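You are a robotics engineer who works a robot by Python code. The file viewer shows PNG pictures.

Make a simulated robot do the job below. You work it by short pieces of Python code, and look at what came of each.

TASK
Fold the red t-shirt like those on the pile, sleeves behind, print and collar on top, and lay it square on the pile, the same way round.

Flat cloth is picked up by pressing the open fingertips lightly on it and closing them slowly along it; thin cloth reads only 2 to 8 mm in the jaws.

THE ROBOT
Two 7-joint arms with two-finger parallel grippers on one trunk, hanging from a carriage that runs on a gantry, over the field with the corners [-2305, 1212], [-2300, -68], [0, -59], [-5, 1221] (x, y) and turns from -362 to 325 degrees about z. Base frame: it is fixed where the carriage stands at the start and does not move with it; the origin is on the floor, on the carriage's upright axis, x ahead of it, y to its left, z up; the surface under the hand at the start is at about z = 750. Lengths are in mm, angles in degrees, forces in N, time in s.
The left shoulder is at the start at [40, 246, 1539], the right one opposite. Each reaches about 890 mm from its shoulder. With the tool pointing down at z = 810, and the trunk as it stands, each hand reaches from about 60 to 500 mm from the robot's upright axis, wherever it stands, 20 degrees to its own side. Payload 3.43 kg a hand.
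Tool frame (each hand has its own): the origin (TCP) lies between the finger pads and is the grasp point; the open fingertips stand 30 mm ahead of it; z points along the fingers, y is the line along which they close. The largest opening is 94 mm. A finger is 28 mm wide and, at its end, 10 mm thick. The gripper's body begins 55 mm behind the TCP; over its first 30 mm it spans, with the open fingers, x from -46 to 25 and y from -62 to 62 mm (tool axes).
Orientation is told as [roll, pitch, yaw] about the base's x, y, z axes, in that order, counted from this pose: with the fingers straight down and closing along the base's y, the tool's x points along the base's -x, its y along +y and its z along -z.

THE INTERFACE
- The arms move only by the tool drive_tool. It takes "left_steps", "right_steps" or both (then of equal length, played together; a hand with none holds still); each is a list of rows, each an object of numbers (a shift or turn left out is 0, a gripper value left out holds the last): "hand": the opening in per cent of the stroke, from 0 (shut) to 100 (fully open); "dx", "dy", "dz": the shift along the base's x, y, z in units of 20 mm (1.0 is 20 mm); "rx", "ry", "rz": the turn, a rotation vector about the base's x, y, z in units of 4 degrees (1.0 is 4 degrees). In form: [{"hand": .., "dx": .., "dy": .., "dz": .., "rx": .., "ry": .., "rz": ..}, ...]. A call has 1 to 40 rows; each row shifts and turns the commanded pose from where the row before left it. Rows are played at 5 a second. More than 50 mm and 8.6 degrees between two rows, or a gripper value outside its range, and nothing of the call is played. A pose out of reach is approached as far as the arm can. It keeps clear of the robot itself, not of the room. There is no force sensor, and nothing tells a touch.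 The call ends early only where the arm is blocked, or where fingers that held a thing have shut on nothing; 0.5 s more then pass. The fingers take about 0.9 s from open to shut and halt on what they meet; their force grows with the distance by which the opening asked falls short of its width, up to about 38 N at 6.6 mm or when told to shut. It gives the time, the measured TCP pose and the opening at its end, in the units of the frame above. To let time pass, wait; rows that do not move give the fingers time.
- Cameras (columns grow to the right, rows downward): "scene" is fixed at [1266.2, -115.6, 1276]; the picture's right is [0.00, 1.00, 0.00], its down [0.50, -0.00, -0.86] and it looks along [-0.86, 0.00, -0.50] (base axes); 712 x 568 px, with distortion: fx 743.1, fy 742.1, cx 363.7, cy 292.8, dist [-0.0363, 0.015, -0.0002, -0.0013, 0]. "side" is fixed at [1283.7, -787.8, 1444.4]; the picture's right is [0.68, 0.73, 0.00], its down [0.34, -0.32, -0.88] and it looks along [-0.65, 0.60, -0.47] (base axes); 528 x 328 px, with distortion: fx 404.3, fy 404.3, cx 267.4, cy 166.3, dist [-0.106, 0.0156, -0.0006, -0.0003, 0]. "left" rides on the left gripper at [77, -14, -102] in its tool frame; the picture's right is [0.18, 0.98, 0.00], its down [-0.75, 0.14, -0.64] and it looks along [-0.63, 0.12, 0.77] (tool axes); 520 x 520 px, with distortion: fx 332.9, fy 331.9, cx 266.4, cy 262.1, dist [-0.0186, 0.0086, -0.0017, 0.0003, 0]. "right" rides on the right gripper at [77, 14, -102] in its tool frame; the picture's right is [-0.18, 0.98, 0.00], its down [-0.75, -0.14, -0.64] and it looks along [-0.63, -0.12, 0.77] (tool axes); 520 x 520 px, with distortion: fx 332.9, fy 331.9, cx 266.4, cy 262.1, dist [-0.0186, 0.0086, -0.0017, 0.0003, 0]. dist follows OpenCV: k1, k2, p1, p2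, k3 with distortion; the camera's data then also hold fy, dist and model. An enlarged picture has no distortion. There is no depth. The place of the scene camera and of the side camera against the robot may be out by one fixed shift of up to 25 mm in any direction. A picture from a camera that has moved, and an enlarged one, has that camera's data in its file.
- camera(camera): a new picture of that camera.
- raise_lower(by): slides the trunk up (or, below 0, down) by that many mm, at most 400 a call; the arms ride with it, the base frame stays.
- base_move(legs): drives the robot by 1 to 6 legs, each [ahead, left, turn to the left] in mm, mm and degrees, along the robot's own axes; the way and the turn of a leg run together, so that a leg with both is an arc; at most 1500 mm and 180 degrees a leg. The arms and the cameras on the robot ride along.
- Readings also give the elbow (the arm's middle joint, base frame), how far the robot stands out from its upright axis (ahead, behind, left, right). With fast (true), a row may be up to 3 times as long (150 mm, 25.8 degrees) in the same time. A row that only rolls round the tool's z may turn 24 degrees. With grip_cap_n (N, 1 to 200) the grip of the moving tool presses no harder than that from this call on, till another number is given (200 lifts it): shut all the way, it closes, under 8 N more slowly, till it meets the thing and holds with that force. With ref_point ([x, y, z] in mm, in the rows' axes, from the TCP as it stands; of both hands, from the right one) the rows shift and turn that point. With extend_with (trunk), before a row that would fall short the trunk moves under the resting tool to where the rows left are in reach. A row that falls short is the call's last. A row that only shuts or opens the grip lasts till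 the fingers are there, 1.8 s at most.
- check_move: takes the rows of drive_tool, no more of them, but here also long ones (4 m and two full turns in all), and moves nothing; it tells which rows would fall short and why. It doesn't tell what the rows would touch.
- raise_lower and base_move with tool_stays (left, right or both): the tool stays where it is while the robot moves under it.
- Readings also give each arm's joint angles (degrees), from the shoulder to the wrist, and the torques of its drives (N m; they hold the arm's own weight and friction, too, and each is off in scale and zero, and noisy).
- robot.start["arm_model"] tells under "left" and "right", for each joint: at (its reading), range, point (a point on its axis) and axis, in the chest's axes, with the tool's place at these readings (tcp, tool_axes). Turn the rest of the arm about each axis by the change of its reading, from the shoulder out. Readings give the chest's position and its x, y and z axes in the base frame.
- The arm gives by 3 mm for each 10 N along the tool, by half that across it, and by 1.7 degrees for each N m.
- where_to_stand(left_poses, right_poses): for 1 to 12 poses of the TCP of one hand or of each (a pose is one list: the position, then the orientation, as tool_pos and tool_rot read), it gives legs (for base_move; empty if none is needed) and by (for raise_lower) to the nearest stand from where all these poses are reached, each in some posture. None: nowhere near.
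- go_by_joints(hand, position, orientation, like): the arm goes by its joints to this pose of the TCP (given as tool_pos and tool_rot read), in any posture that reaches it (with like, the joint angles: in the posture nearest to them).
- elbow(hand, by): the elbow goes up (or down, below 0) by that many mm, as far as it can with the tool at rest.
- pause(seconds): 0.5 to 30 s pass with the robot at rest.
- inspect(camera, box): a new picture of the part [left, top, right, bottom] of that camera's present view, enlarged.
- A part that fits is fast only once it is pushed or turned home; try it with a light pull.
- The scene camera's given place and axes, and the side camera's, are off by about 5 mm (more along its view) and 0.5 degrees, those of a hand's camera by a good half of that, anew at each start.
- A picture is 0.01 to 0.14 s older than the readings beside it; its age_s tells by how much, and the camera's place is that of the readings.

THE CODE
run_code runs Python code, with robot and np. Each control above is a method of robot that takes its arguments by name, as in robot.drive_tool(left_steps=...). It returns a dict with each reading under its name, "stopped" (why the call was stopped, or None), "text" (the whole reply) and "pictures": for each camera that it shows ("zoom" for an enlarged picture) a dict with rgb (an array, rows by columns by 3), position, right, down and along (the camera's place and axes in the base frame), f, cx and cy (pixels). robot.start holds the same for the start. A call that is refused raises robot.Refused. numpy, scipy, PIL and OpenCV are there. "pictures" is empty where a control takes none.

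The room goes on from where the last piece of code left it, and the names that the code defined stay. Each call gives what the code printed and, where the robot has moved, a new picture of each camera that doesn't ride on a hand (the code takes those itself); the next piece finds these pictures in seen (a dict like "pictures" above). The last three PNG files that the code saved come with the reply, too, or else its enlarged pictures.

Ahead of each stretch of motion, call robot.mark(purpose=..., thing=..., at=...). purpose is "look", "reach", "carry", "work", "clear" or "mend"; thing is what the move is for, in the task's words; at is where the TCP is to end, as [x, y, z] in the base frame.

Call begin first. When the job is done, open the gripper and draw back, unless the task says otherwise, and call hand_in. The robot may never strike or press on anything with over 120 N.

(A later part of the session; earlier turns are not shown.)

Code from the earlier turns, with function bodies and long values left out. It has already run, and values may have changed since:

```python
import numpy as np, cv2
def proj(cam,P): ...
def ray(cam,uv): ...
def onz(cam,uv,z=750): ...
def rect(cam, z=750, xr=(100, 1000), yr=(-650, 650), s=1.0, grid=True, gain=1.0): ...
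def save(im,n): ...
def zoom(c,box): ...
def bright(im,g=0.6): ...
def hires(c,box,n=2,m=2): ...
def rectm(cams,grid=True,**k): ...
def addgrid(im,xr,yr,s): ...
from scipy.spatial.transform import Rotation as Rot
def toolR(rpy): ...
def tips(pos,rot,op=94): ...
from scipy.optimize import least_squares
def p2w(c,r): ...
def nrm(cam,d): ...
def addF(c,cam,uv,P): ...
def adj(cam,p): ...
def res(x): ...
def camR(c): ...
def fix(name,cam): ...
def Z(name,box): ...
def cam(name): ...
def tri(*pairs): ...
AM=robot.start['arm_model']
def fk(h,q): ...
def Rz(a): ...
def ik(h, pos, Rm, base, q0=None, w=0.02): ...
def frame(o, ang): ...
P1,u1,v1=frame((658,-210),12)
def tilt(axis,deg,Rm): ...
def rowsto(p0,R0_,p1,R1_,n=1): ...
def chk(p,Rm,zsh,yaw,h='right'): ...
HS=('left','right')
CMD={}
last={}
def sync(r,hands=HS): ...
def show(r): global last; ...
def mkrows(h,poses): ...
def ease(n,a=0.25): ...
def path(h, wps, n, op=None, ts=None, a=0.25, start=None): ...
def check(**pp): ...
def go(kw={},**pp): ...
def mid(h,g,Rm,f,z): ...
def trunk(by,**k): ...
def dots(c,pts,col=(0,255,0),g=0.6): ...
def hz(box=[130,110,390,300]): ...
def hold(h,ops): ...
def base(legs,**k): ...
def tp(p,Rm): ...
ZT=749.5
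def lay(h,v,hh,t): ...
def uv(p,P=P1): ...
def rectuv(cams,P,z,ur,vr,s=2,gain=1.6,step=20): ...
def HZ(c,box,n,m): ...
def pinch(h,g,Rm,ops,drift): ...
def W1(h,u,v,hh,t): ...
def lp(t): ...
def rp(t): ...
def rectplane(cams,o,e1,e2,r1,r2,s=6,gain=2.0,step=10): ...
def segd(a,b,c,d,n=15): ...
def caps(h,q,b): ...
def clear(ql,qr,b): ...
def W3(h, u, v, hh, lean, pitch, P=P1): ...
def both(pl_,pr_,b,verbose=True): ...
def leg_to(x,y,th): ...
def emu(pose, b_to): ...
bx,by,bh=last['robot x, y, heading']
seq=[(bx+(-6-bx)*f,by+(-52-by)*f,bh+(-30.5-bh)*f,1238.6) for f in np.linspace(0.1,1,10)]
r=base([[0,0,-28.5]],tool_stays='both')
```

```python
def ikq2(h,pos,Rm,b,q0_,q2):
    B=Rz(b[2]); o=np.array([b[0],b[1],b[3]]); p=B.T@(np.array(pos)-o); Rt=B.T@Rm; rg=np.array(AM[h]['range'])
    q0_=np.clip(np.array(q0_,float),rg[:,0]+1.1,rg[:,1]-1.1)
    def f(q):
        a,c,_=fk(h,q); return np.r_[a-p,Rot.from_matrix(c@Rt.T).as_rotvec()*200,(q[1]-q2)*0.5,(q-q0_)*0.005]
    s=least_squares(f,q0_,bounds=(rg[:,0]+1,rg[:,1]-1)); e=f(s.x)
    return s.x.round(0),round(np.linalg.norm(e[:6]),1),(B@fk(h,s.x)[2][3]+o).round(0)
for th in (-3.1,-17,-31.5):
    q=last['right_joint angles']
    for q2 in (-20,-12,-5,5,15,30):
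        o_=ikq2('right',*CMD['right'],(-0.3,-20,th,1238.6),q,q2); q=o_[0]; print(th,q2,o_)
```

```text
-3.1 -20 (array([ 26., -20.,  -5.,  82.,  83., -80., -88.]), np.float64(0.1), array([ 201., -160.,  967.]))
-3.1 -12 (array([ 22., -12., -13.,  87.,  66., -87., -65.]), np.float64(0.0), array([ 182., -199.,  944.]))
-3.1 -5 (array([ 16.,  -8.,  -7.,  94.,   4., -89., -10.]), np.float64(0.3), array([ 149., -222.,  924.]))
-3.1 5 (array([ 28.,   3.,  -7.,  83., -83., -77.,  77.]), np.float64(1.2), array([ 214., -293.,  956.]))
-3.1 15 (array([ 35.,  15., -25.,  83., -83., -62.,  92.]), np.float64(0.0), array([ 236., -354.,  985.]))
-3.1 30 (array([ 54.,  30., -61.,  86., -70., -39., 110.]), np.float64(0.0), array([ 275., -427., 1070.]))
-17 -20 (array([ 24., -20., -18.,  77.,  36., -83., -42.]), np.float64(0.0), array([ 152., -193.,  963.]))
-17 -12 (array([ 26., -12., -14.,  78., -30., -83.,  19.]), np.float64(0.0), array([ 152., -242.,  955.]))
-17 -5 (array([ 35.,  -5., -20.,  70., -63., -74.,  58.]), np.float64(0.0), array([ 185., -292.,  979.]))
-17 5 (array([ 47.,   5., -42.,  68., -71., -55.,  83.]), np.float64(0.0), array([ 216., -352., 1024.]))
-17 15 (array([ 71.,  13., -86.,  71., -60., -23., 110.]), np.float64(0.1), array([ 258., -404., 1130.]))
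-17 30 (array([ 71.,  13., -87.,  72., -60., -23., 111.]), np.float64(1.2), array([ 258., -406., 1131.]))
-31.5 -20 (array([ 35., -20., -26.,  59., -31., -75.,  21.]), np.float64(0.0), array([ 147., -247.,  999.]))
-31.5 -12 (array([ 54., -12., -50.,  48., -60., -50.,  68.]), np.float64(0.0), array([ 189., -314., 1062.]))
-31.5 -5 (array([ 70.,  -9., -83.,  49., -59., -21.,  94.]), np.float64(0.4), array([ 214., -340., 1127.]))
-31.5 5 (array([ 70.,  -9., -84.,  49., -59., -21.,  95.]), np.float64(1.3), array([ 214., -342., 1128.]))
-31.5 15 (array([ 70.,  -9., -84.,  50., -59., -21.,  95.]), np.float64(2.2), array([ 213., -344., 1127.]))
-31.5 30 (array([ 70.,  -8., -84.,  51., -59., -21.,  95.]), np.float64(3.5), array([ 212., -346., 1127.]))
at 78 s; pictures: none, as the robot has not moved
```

```python
def emupath(h,wps,ns,b):
    out=[]; s0=CMD[h]
    for w,n in zip(wps,ns):
        w=emu(w,b); seg=path(h,[w[:2]],n,start=s0); out+=seg; s0=w[:2]
    return out
for th,ll,lr in ((-31.5,4,22),(-29,6,22),(-27,10,22),(-29,8,28)):
    B3=(-0.3,-20.1,th,1238.6); print(th,ll,lr)
    check(left=emupath('left',[W3('left',50,65,90,ll,-4),W3('left',47,76,3,ll,-8),W3('left',100,65,185,ll+5,0)],[12,6,10],B3),
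          right=emupath('right',[W3('right',50,-72,80,lr,-4),W3('right',47,-72,3,lr,-8),W3('right',100,-83,185,lr,0)],[12,6,10],B3))
```

```text
-31.5 4 22
left_steps 28 max step 23.3 1.9
right_steps 28 max step 29.0 2.9
right hand would fall short: row 24 (row 24: the arm would meet the robot's body; short by 23.0 mm and 1.0 degrees; the last pose is in reach with the trunk moved by -150.0 mm; with extend_with the robot looks for a place from which the rows are in reach)
-29 6 22
left_steps 28 max step 23.3 2.0
right_steps 28 max step 26.4 2.7
left hand would fall short: row 18 (row 18: the arm is stretched; short by 8.0 mm and 0.0 degrees; another posture of the arm reaches the last pose; with extend_with the robot looks for a place from which the rows are in reach)
right hand would fall short: row 24 (row 24: the arm would meet the robot's body; short by 12.0 mm and 0.0 degrees; the last pose is in reach with the trunk moved by -150.0 mm; with extend_with the robot looks for a place from which the rows are in reach)
-27 10 22
left_steps 28 max step 23.3 2.2
right_steps 28 max step 24.4 2.5
left hand would fall short: row 18 (row 18: the arm is stretched; short by 6.0 mm and 0.0 degrees; another posture of the arm reaches the last pose; with extend_with the robot looks for a place from which the rows are in reach)
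right hand would fall short: row 25 (row 25: the arm would meet the robot's body; short by 23.0 mm and 1.0 degrees; the last pose is in reach with the trunk moved by -150.0 mm; with extend_with the robot looks for a place from which the rows are in reach)
-29 8 28
left_steps 28 max step 23.3 2.0
right_steps 28 max step 26.2 2.7
right hand would fall short: row 26 (row 26: the arm would meet the robot's body; short by 23.0 mm and 1.0 degrees; the last pose is in reach with the trunk moved by -150.0 mm; with extend_with the robot looks for a place from which the rows are in reach)
at 78 s; pictures: scene, side
```

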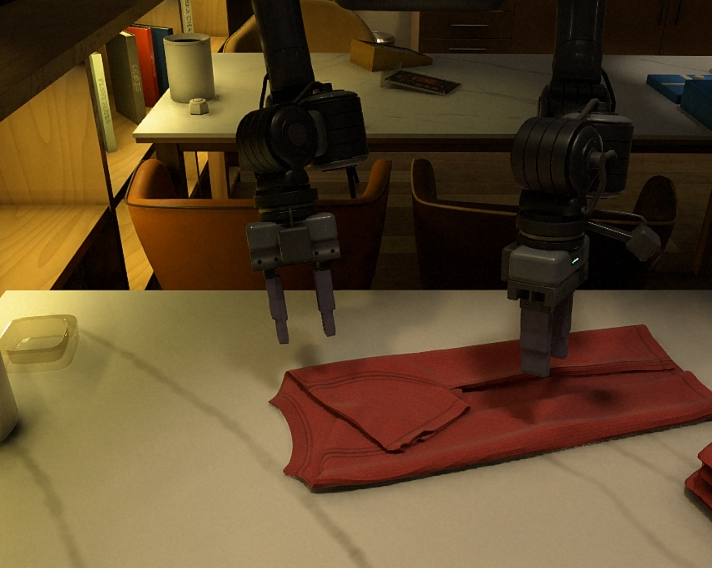

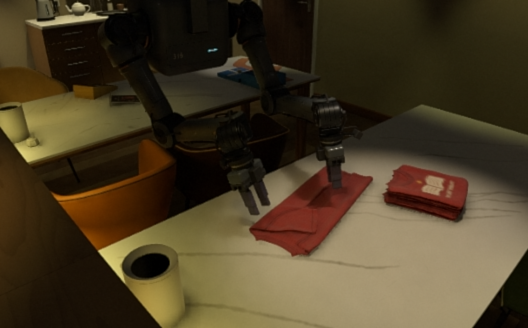

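```python
B3=(-0.3,-20.1,-32,1238.6)
L_=path('left',[emu(W3('left',52,62,95,4,-4),B3)[:2]],12); R_=path('right',[emu(W3('right',52,-72,85,22,-4),B3)[:2]],12)
print(L_[-1][0],R_[-1][0])
if check(left=L_,right=R_):
    r=go(left=L_,right=R_)
    r=base([[0,0,round(-32-last['robot x, y, heading'][2],1)]]); print(r.get('cut short'))
    cl,cr=cam('left'),cam('right')
    def tipsR(pose,op): return np.array([pose[0]+pose[1]@np.array([a,b*op/2,30]) for b in (-1,1) for a in (-14,14)])
    save(np.hstack([dots(cl,tipsR(W3('left',47,76,3,4,-4),40)),dots(cr,tipsR(W3('right',47,-72,3,22,-4),40))]),'a.png')
    save(np.hstack([rectuv([c],P1,754,(-30,150),(-130,130),s=3) for c in (cl,cr)]),'b.png')
```

```text
[678.09507994 205.44430069 874.35402103] [569.80162146 111.83242248 862.24775844]
left_steps 12 max step 14.1 1.8
right_steps 12 max step 29.7 3.0
every row is in reach
t 82.6 stopped None base [-2.6, -23.4, -3.1] chest z 1238.5
  left [677.8, 206.1, 874.8] [-3.9, 3.9, -139.3] open 40.1 cmd [678.1 205.4 874.4] 
     q [48.9, 3.0, 4.3, 50.1, -38.8, -100.8, -102.5] tq [23.8, 0.77, 0.97, 8.89, 0.06, -0.07, 0.06] elbow [331.0, 227.0, 1040.0]
  right [569.0, 112.3, 861.4] [4.0, -21.9, 39.2] open 40.7 cmd [569.8 111.8 862.2] 
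     q [41.1, -18.6, -28.3, 55.5, -48.3, -72.6, 40.0] tq [18.06, -7.88, 3.56, 8.17, 0.2, 0.43, 0.04] elbow [260.0, -160.0, 1018.0]
t 85.5 stopped None base [-1.4, -21.7, -32.7] chest z 1238.0
  left [702.2, -152.3, 874.7] [-3.9, 4.0, -168.4] open 40.1 cmd [ 702.2 -152.3  874.7] 
     q [48.9, 3.0, 4.3, 50.2, -38.8, -100.9, -102.5] tq [23.67, 0.31, 0.89, 9.02, -0.03, 0.0, -0.05] elbow [409.0, 34.0, 1039.0]
  right [562.0, -181.6, 861.8] [4.0, -22.0, 10.0] open 40.7 cmd [ 562.  -181.6  861.8] 
     q [46.5, -16.1, -34.6, 51.9, -57.3, -65.4, 53.5] tq [19.12, -7.37, 4.46, 7.65, 0.48, 0.17, 0.11] elbow [171.0, -290.0, 1036.0]
None
at 86 s; pictures: scene, side, a.png, b.png
```

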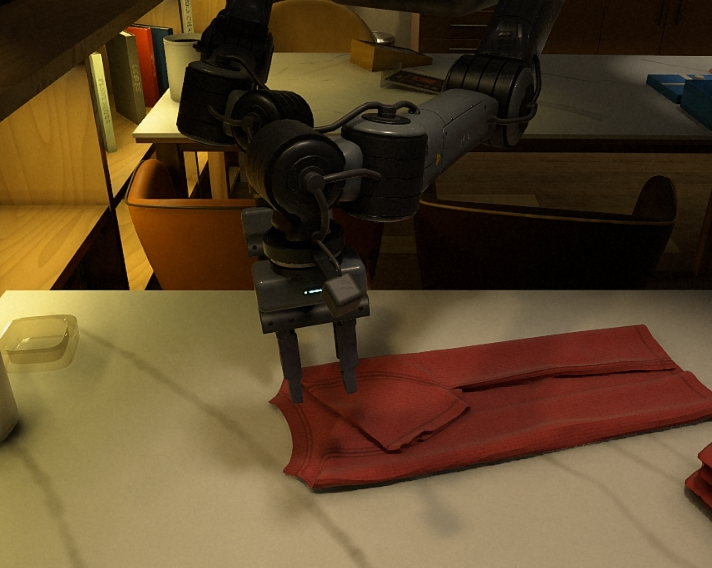

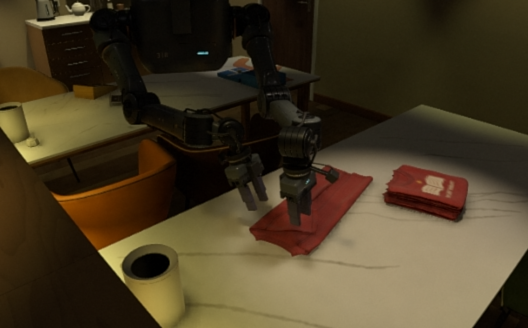

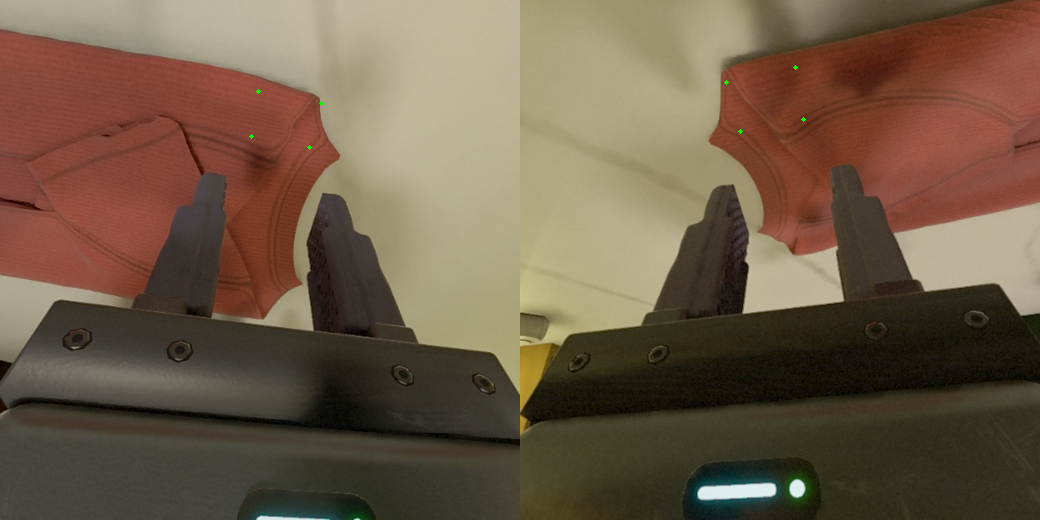

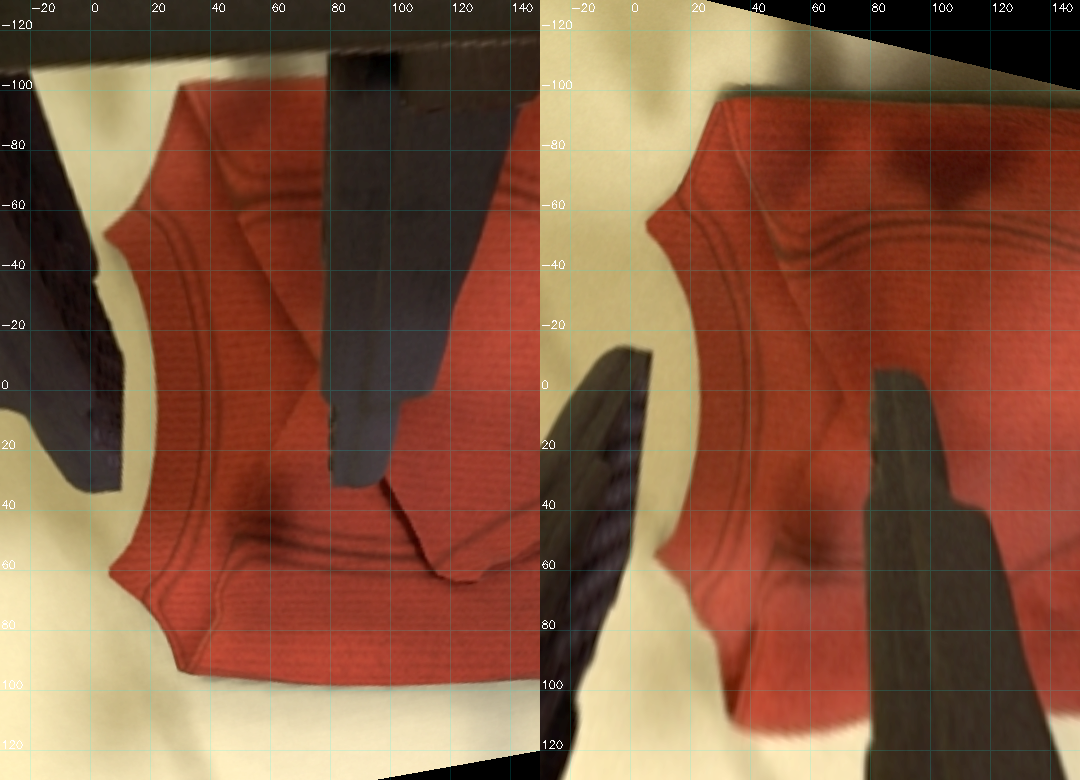

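```python
V3={'left':72,'right':-68}; LN={'left':4,'right':22}; H3={'left':3.2,'right':6.8}
pp={h:path(h,[W3(h,54,V3[h],H3[h]+18,LN[h],-4),W3(h,54,V3[h],H3[h],LN[h],-4)],9,ts=[0.72,1]) for h in HS}
if check(**pp):
    r=go(**pp)
    a,b,im=hz([150,100,390,300]); save(im,'a.png')
```

```text
left_steps 9 max step 15.9 0.0
right_steps 9 max step 12.2 0.1
every row is in reach
t 88.3 stopped None base [-1.4, -21.8, -32.7] chest z 1238.0
  left [717.0, -146.1, 785.3] [-3.6, 4.0, -168.5] open 40.0 cmd [ 715.6 -144.7  782.6] 
     q [52.6, 6.8, -7.4, 29.9, -29.9, -80.6, -106.9] tq [21.31, 0.98, 1.49, 6.81, 0.1, 0.07, 0.04] elbow [427.0, 41.0, 1058.0]
  right [570.1, -176.4, 785.5] [4.4, -22.1, 10.3] open 39.7 cmd [ 569.7 -175.6  784. ] 
     q [47.1, -17.0, -43.1, 38.8, -42.3, -52.6, 43.0] tq [17.0, -6.14, 4.47, 6.87, 0.13, 0.06, 0.12] elbow [174.0, -282.0, 1038.0]
at 88 s; pictures: scene, side, a.png
```

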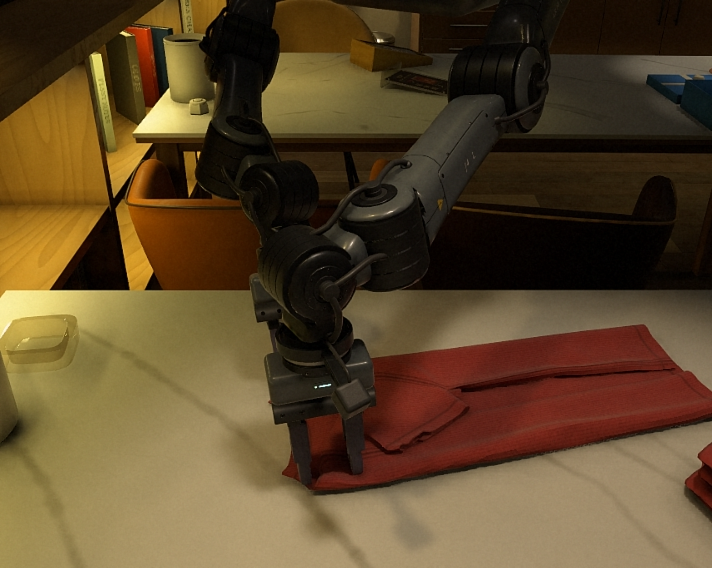

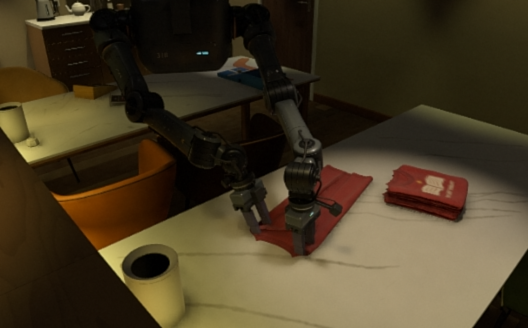

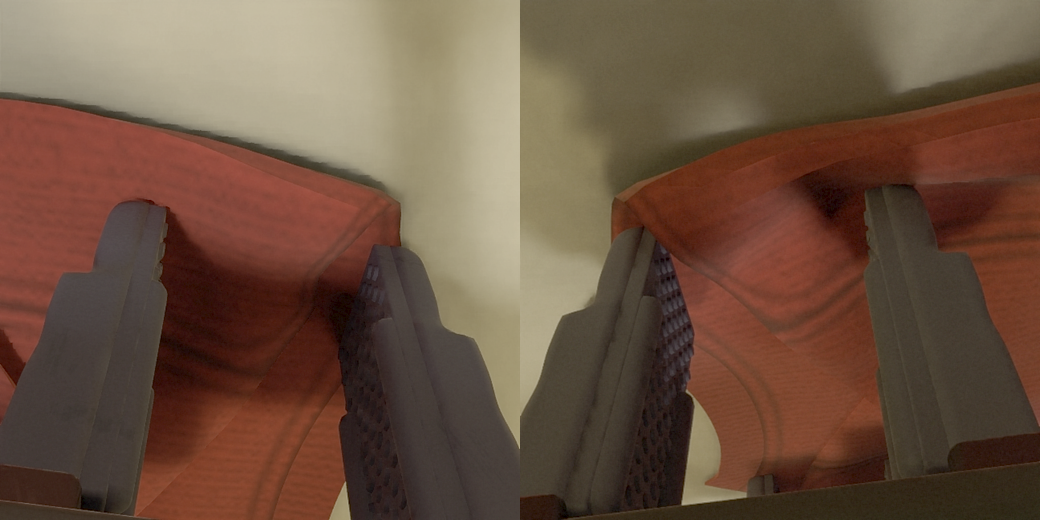

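```python
ops=[36,32,28,24,20,16,12,0,0,0]
us=[54.5,56,58,60,62,64,66,68,69,69]
dh={'left':0.8,'right':-0.3}
pp={h:[W3(h,u,V3[h],H3[h]+dh[h]*min(1,i/6),LN[h],-4-min(3,i*0.5))+(o,) for i,(u,o) in enumerate(zip(us,ops))] for h in HS}
if check(**pp):
    r=go(**pp)
    a,b,im=hz([170,100,370,280]); save(im,'a.png')
    z=Z('side',[235,205,325,261]); save(cv2.resize(bright(z['rgb']),None,fx=2,fy=2,interpolation=cv2.INTER_CUBIC),'b.png')
```

```text
left_steps 10 max step 2.0 0.5
right_steps 10 max step 2.0 0.5
every row is in reach
t 91.2 stopped None base [-1.4, -21.8, -32.7] chest z 1238.0
  left [714.2, -134.1, 785.8] [-6.8, 3.9, -168.8] open 4.8 cmd [ 712.8 -131.5  783.2] 
     q [52.2, 7.4, -8.3, 30.7, -31.0, -83.5, -106.0] tq [21.66, 1.94, 1.5, 6.37, 0.29, -0.29, 0.04] elbow [427.0, 44.0, 1056.0]
  right [567.7, -165.0, 785.7] [7.6, -22.0, 9.1] open 6.0 cmd [ 566.9 -162.3  783.6] 
     q [46.5, -17.8, -41.0, 38.2, -43.6, -52.0, 43.4] tq [15.01, -6.74, 3.54, 5.82, -0.16, 0.08, 0.09] elbow [174.0, -278.0, 1038.0]
at 91 s; pictures: scene, side, a.png, b.png
```

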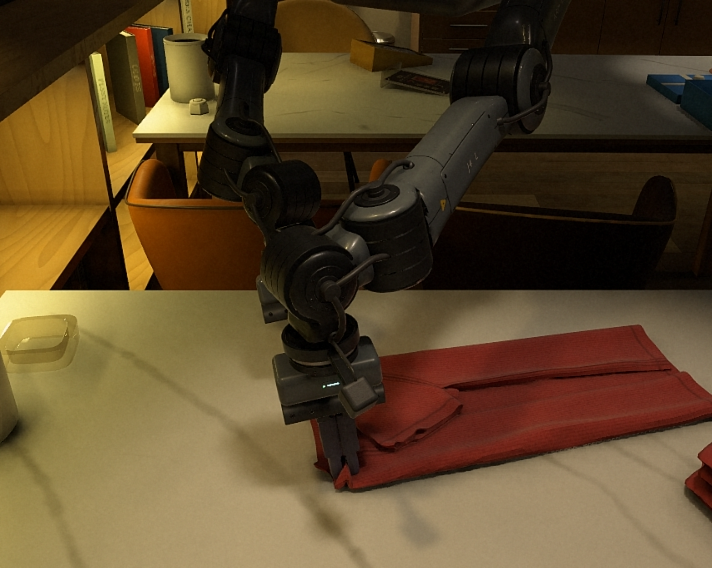

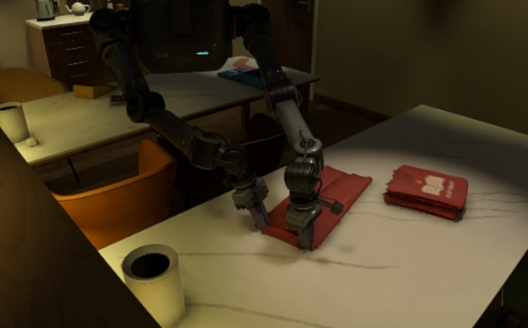

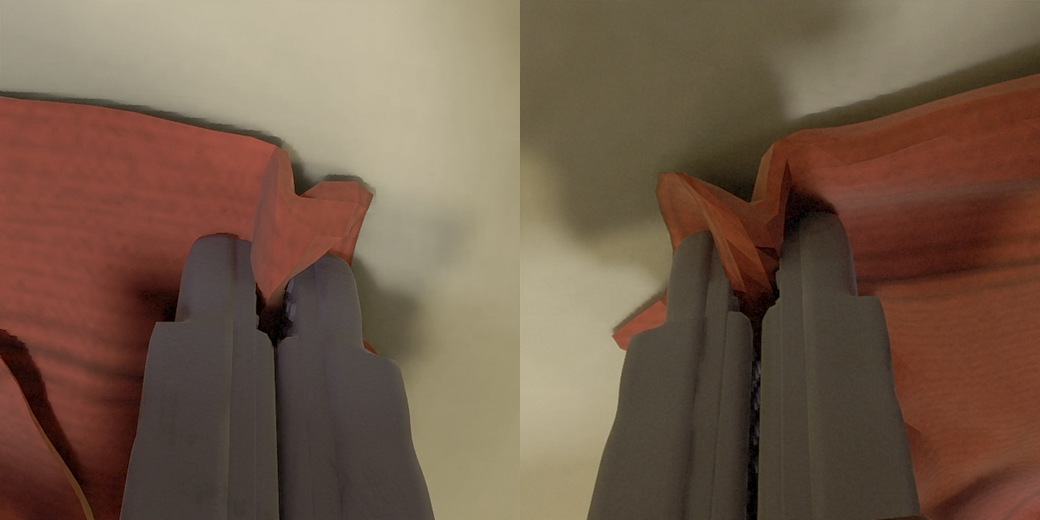

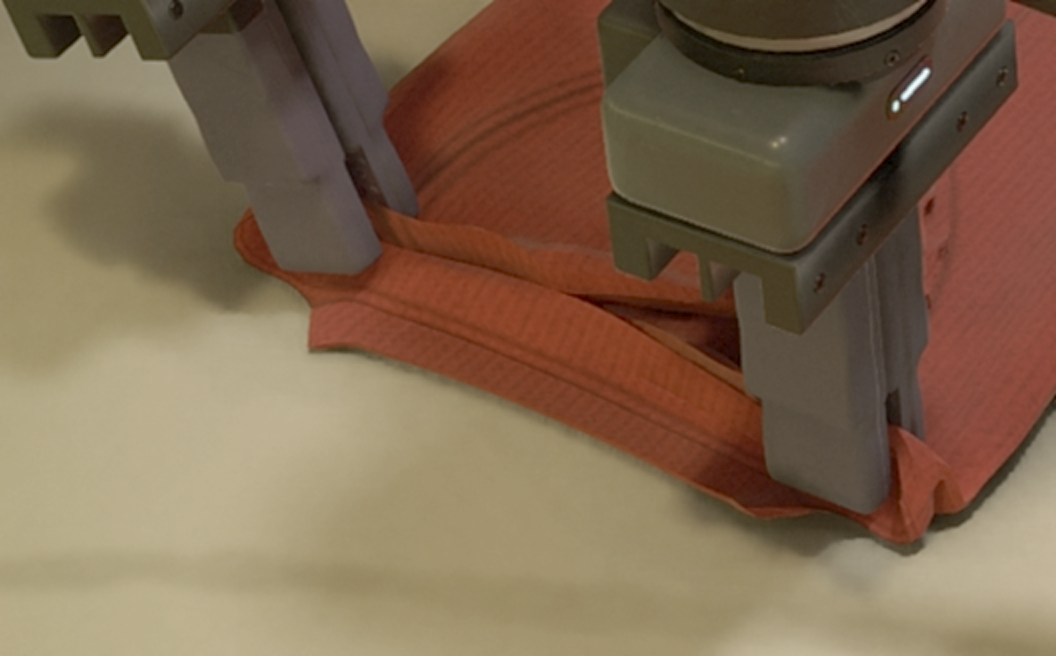

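```python
done=False
for du,dv,hh,ll,lr in ((30,-15,140,8,22),(20,-15,140,8,22),(15,-10,140,8,26),(5,-10,135,8,26),(0,0,130,6,24)):
    LN2={'left':ll,'right':lr}
    pp={h:path(h,[W3(h,69+du,V3[h]+dv+(1 if h=='left' else -1),hh,LN2[h],-3)],12) for h in HS}
    print(du,dv,hh,ll,lr)
    if check(**pp): done=True; break
if done:
    robot.mark(purpose='work',thing='red t-shirt, fold in half',at=[float(v) for v in W3('right',345,-68,25,22,15)[0]])
    r=go(**pp)
    scz=HZ('scene',[230,270,712,520],3,2); save(rectuv(scz,P1,757,(-40,560),(-180,140),s=2.2),'b.png')
    z=Z('side',[225,165,375,258]); save(cv2.resize(bright(z['rgb']),None,fx=2,fy=2,interpolation=cv2.INTER_CUBIC),'c.png')
    cl,cr=cam('left'),cam('right'); save(bright(np.hstack([cl['rgb'],cr['rgb']])),'a.png')
```

```text
30 -15 140 8 22
left_steps 12 max step 14.4 0.6
right_steps 12 max step 14.2 0.4
every row is in reach
t 94.1 stopped None base [-1.4, -21.8, -32.7] chest z 1237.2
  left [689.7, -104.2, 918.4] [-3.2, 8.0, -168.5] open 4.6 cmd [ 690.4 -103.5  919.2] 
     q [42.0, -0.1, 15.0, 70.2, -47.9, -113.2, -102.5] tq [22.92, 1.67, -1.05, 7.95, 0.21, 0.14, 0.02] elbow [380.0, 37.0, 1006.0]
  right [543.6, -135.1, 916.7] [3.5, -22.1, 10.7] open 4.7 cmd [ 544.6 -134.4  917.3] 
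     q [47.4, -21.0, -32.7, 57.4, -73.3, -72.9, 70.6] tq [17.87, -8.42, 4.28, 7.14, 0.43, 0.13, 0.04] elbow [182.0, -266.0, 1047.0]
at 94 s; pictures: scene, side, b.png, c.png, a.png
```

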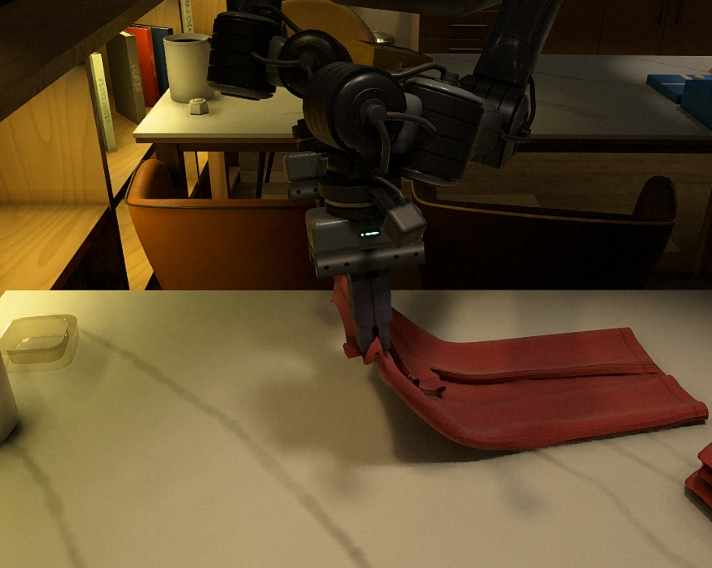

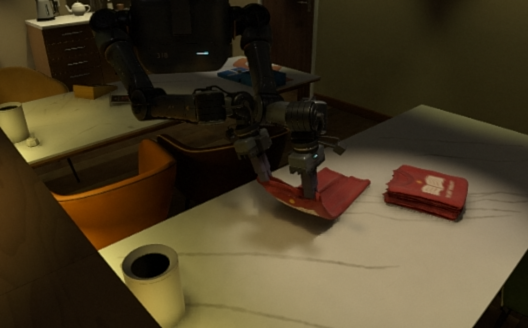

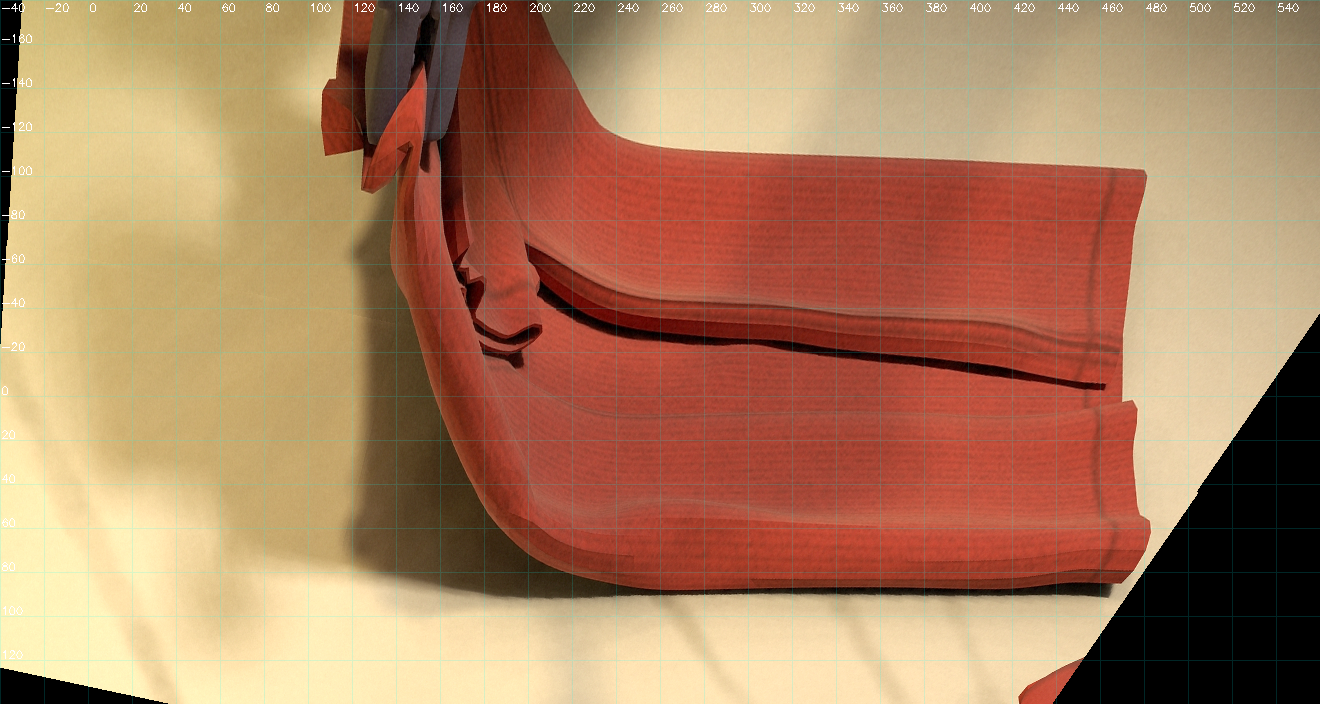

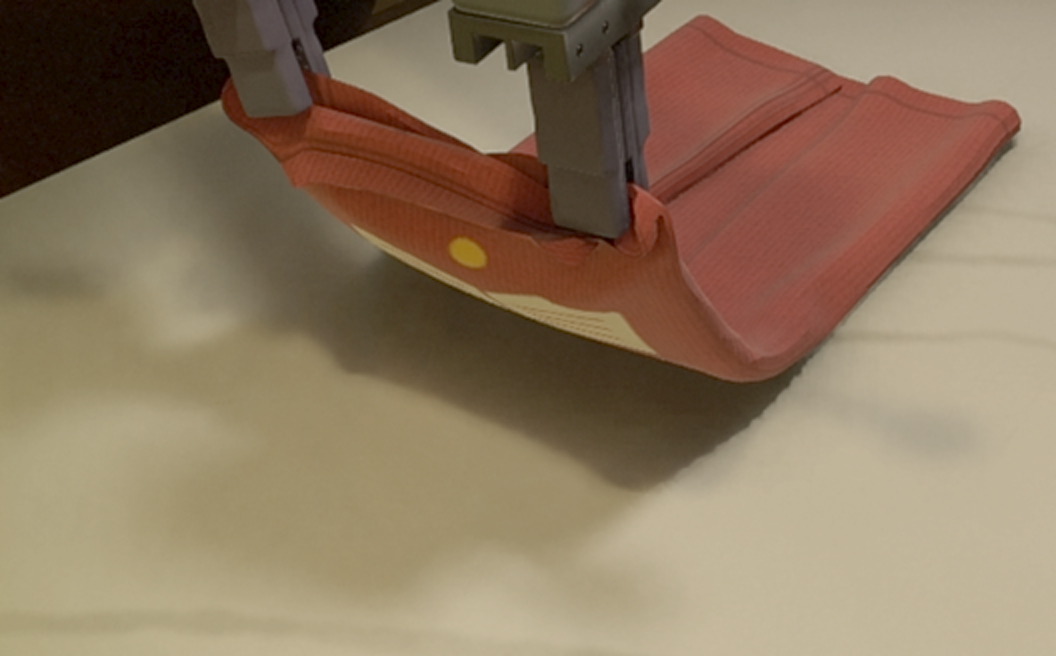

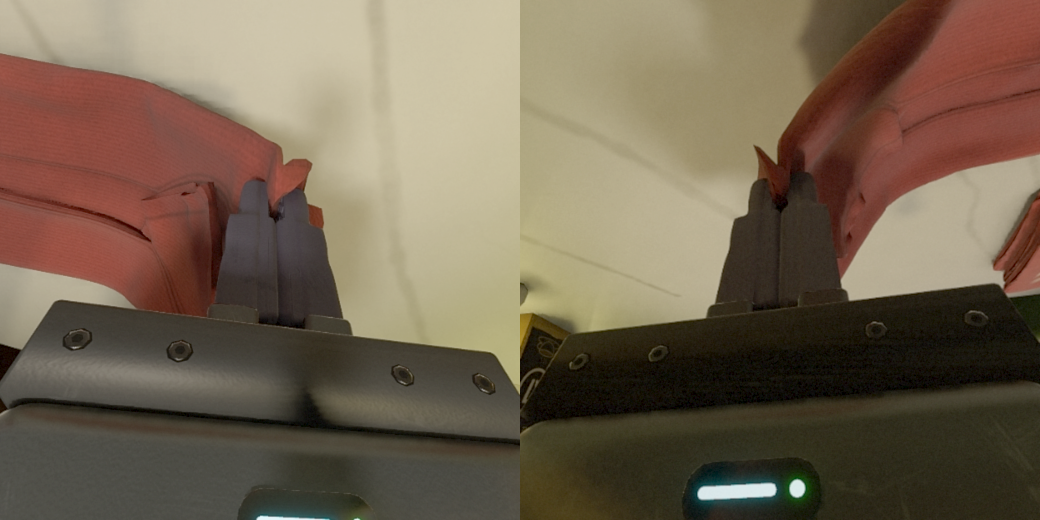

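```python
def ridecheck(dx,dy,wl,wr,ns):
    bx,by,cz=last['chest position']; bh=last['robot x, y, heading'][2]
    b=(last['robot x, y, heading'][0]+dx,last['robot x, y, heading'][1]+dy,bh,cz)
    return check(left=emupath('left',wl,ns,b),right=emupath('right',wr,ns,b))
for dx,dy in ((-22,275),(-10,275),(-22,300)):
    for pit in (15,8):
        print(dx,dy,pit)
        wl=[W3('left',408,68,28,4,pit),W3('left',470,68,24,4,-8),W3('left',430,64,12,4,-5)]
        wr=[W3('right',408,-74,32,18,pit),W3('right',470,-74,27,14,-8),W3('right',430,-70,14,12,-5)]
        ridecheck(dx,dy,wl,wr,[10,10,6])
```

```text
-22 275 15
left_steps 26 max step 15.1 2.8
right_steps 26 max step 14.5 2.8
right hand would fall short: row 23, 25 (row 23: the arm would meet the robot's body; short by 7.0 mm and 1.0 degrees; the last pose is in reach with the trunk moved by -50.0 mm; with extend_with the robot looks for a place from which the rows are in reach)
-22 275 8
left_steps 26 max step 14.8 2.0
right_steps 26 max step 14.3 2.0
right hand would fall short: row 24, 25 (row 24: the arm would meet the robot's body; short by 3.0 mm and 0.0 degrees; the last pose is in reach with the trunk moved by -50.0 mm; with extend_with the robot looks for a place from which the rows are in reach)
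-10 275 15
left_steps 26 max step 15.5 2.8
right_steps 26 max step 15.0 2.8
every row is in reach
-10 275 8
left_steps 26 max step 15.3 2.0
right_steps 26 max step 14.8 2.0
every row is in reach
-22 300 15
left_steps 26 max step 14.4 2.8
right_steps 26 max step 13.9 2.8
every row is in reach
-22 300 8
left_steps 26 max step 14.3 2.0
right_steps 26 max step 13.7 2.0
every row is in reach
at 94 s; pictures: scene, side
```

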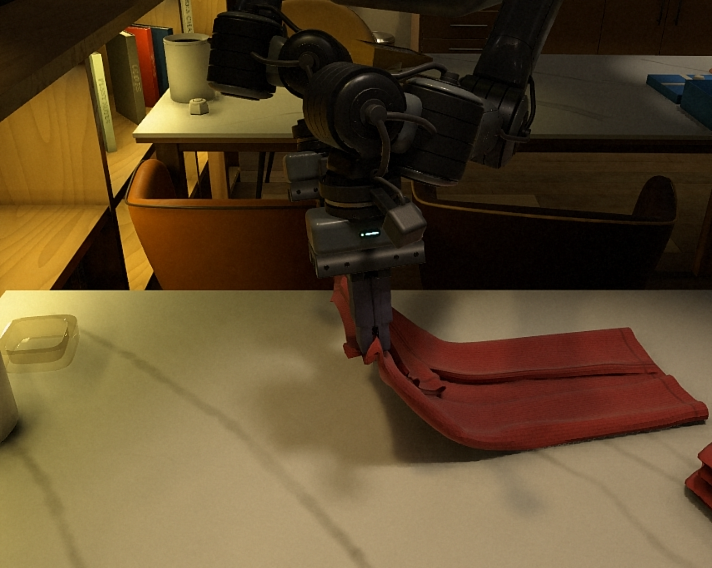

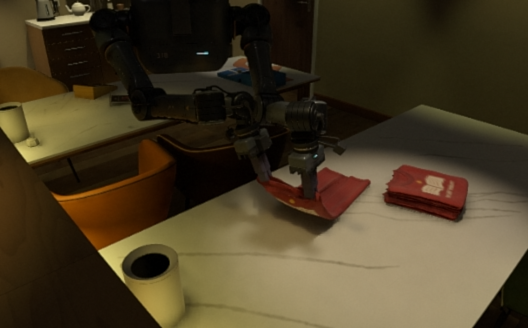

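```python
d=Rz(-last['robot x, y, heading'][2])@np.array([-18,268,0])
r=base([[float(d[0]),float(d[1]),0]]); print(r.get('cut short'))
def tipuv(h): p=CMD[h][0]+30*CMD[h][1][:,2]; return uv(p)[0],round(p[2]-ZT,1)
print([tipuv(h) for h in HS])
scz=HZ('scene',[230,270,712,520],3,2); save(rectuv(scz,P1,757,(100,560),(-180,140),s=2.2),'b.png')
z=Z('side',[270,150,400,231]); save(cv2.resize(bright(z['rgb']),None,fx=2,fy=2,interpolation=cv2.INTER_CUBIC),'c.png')
cl,cr=cam('left'),cam('right'); save(np.hstack([bright(cl['rgb']),bright(cr['rgb']),cv2.resize(rectuv([cl],P1,754,(300,560),(-130,130),s=2),(520,520))]),'a.png')
```

```text
t 97.3 stopped None base [-13.9, 254.1, -32.9] chest z 1238.1
  left [674.8, 163.7, 918.4] [-3.2, 8.0, -168.8] open 4.6 cmd [674.8 163.7 918.4] 
     q [41.9, -0.1, 14.9, 70.2, -47.9, -113.1, -102.4] tq [21.96, 1.23, -0.22, 8.56, 0.04, 0.08, -0.04] elbow [366.0, 307.0, 1006.0]
  right [528.8, 133.6, 916.7] [3.5, -22.1, 10.4] open 4.7 cmd [528.8 133.6 916.7] 
     q [53.5, -17.8, -42.5, 55.7, -76.2, -61.9, 80.9] tq [18.03, -6.53, 5.5, 7.03, 0.49, -0.01, 0.14] elbow [177.0, -19.0, 1069.0]
None
[(array([363.7,  98.3]), np.float64(139.2)), (array([364.5, -43.6]), np.float64(139.5))]
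at 98 s; pictures: scene, side, b.png, c.png, a.png
```

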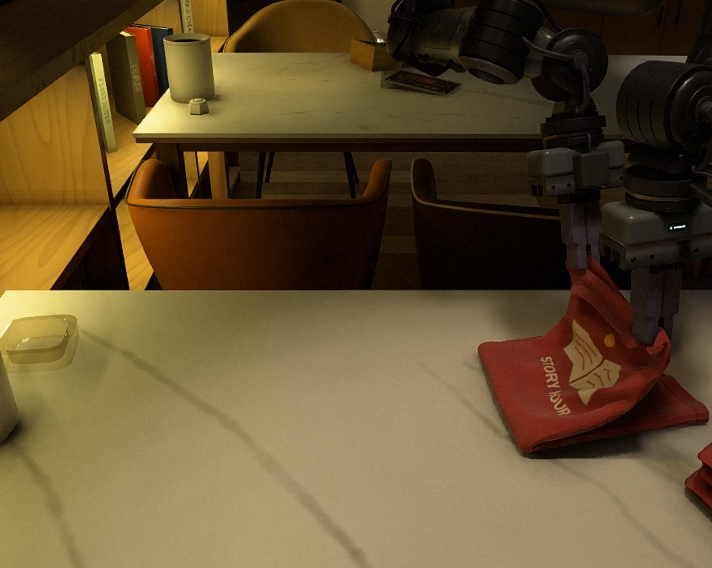

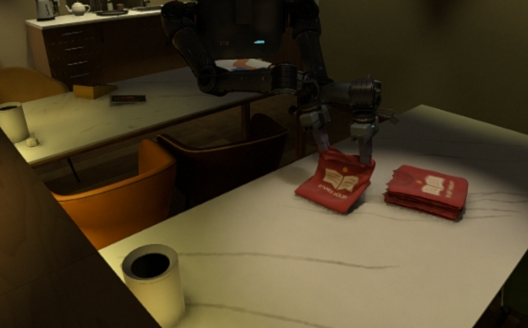

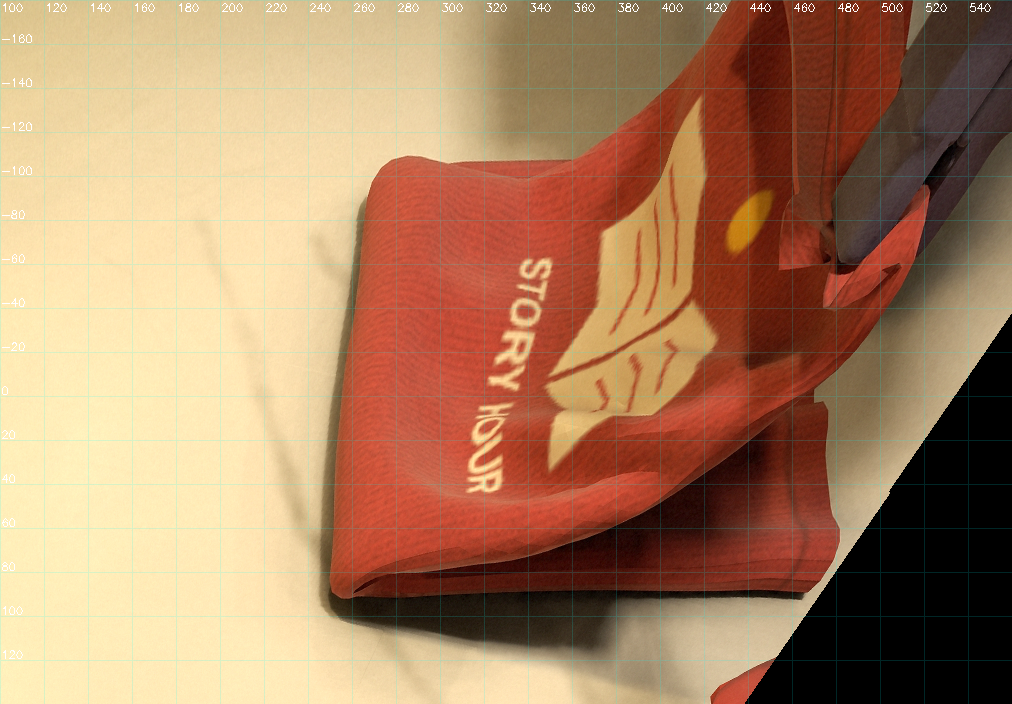

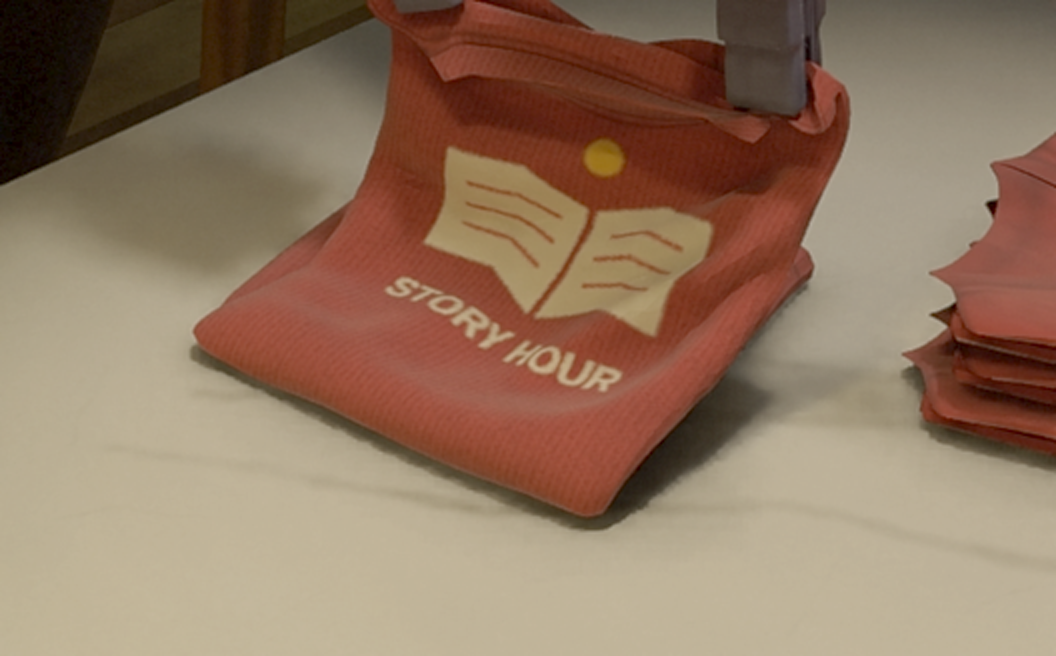

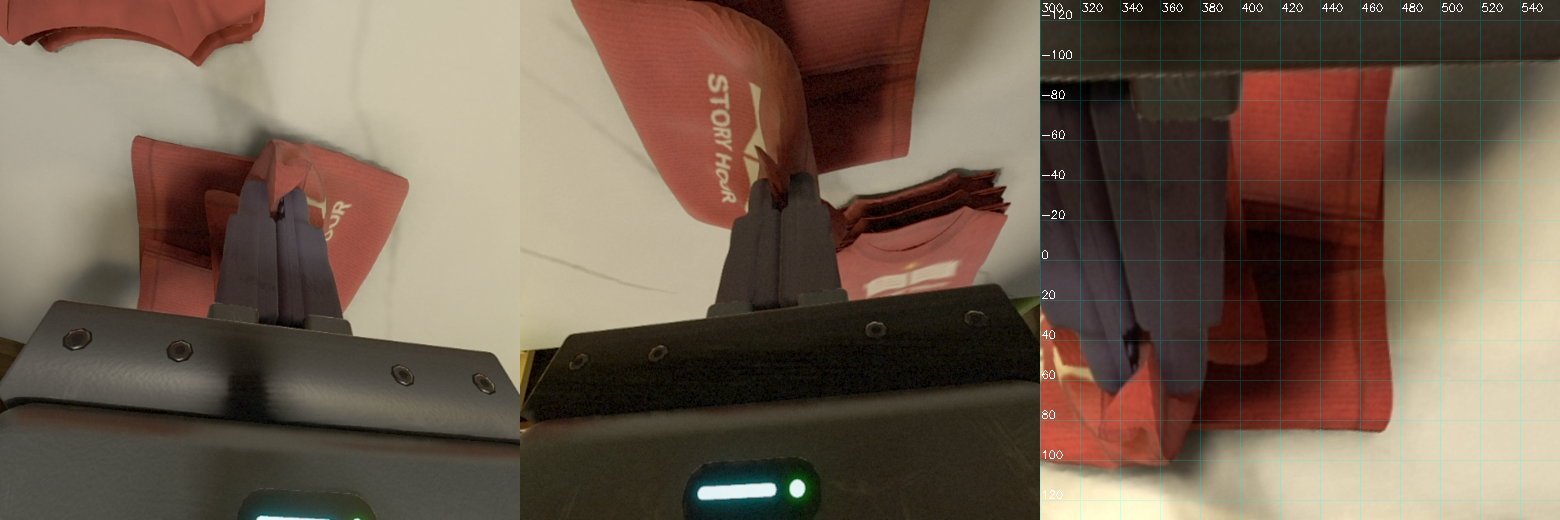

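```python
VC={'left':67,'right':-75}
pp={h:path(h,[W3(h,275,VC[h],128,{'left':8,'right':22}[h],3)],9) for h in HS}
if check(**pp):
    r=go(**pp)
    scz=HZ('scene',[330,270,712,520],2,2); save(rectuv(scz,P1,757,(100,560),(-180,140),s=2.2),'b.png')
    z=Z('side',[270,150,400,231]); save(cv2.resize(bright(z['rgb']),None,fx=2,fy=2,interpolation=cv2.INTER_CUBIC),'c.png')
    cl,cr=cam('left'),cam('right'); save(np.hstack([bright(cl['rgb']),bright(cr['rgb']),cv2.resize(rectuv([cl],P1,754,(220,500),(-140,140),s=2),(520,520))]),'a.png')
```

```text
left_steps 9 max step 12.5 0.8
right_steps 9 max step 12.6 0.9
every row is in reach
t 99.9 stopped None base [-13.9, 254.5, -32.9] chest z 1238.1
  left [661.5, 73.1, 907.7] [3.0, 8.2, -167.6] open 4.6 cmd [662.   73.6 907.2] 
     q [45.3, -1.7, 5.4, 61.8, -43.7, -102.1, -95.2] tq [23.75, 0.06, 0.25, 8.25, 0.21, 0.18, -0.03] elbow [369.0, 287.0, 1022.0]
  right [516.8, 42.7, 905.3] [-3.1, -21.8, 13.2] open 4.7 cmd [516.2  42.5 905.3] 
     q [52.9, -8.6, -42.2, 62.0, -79.6, -62.3, 78.3] tq [19.3, -4.6, 6.37, 6.85, 0.38, -0.13, 0.13] elbow [157.0, -69.0, 1056.0]
at 100 s; pictures: scene, side, b.png, c.png, a.png
```

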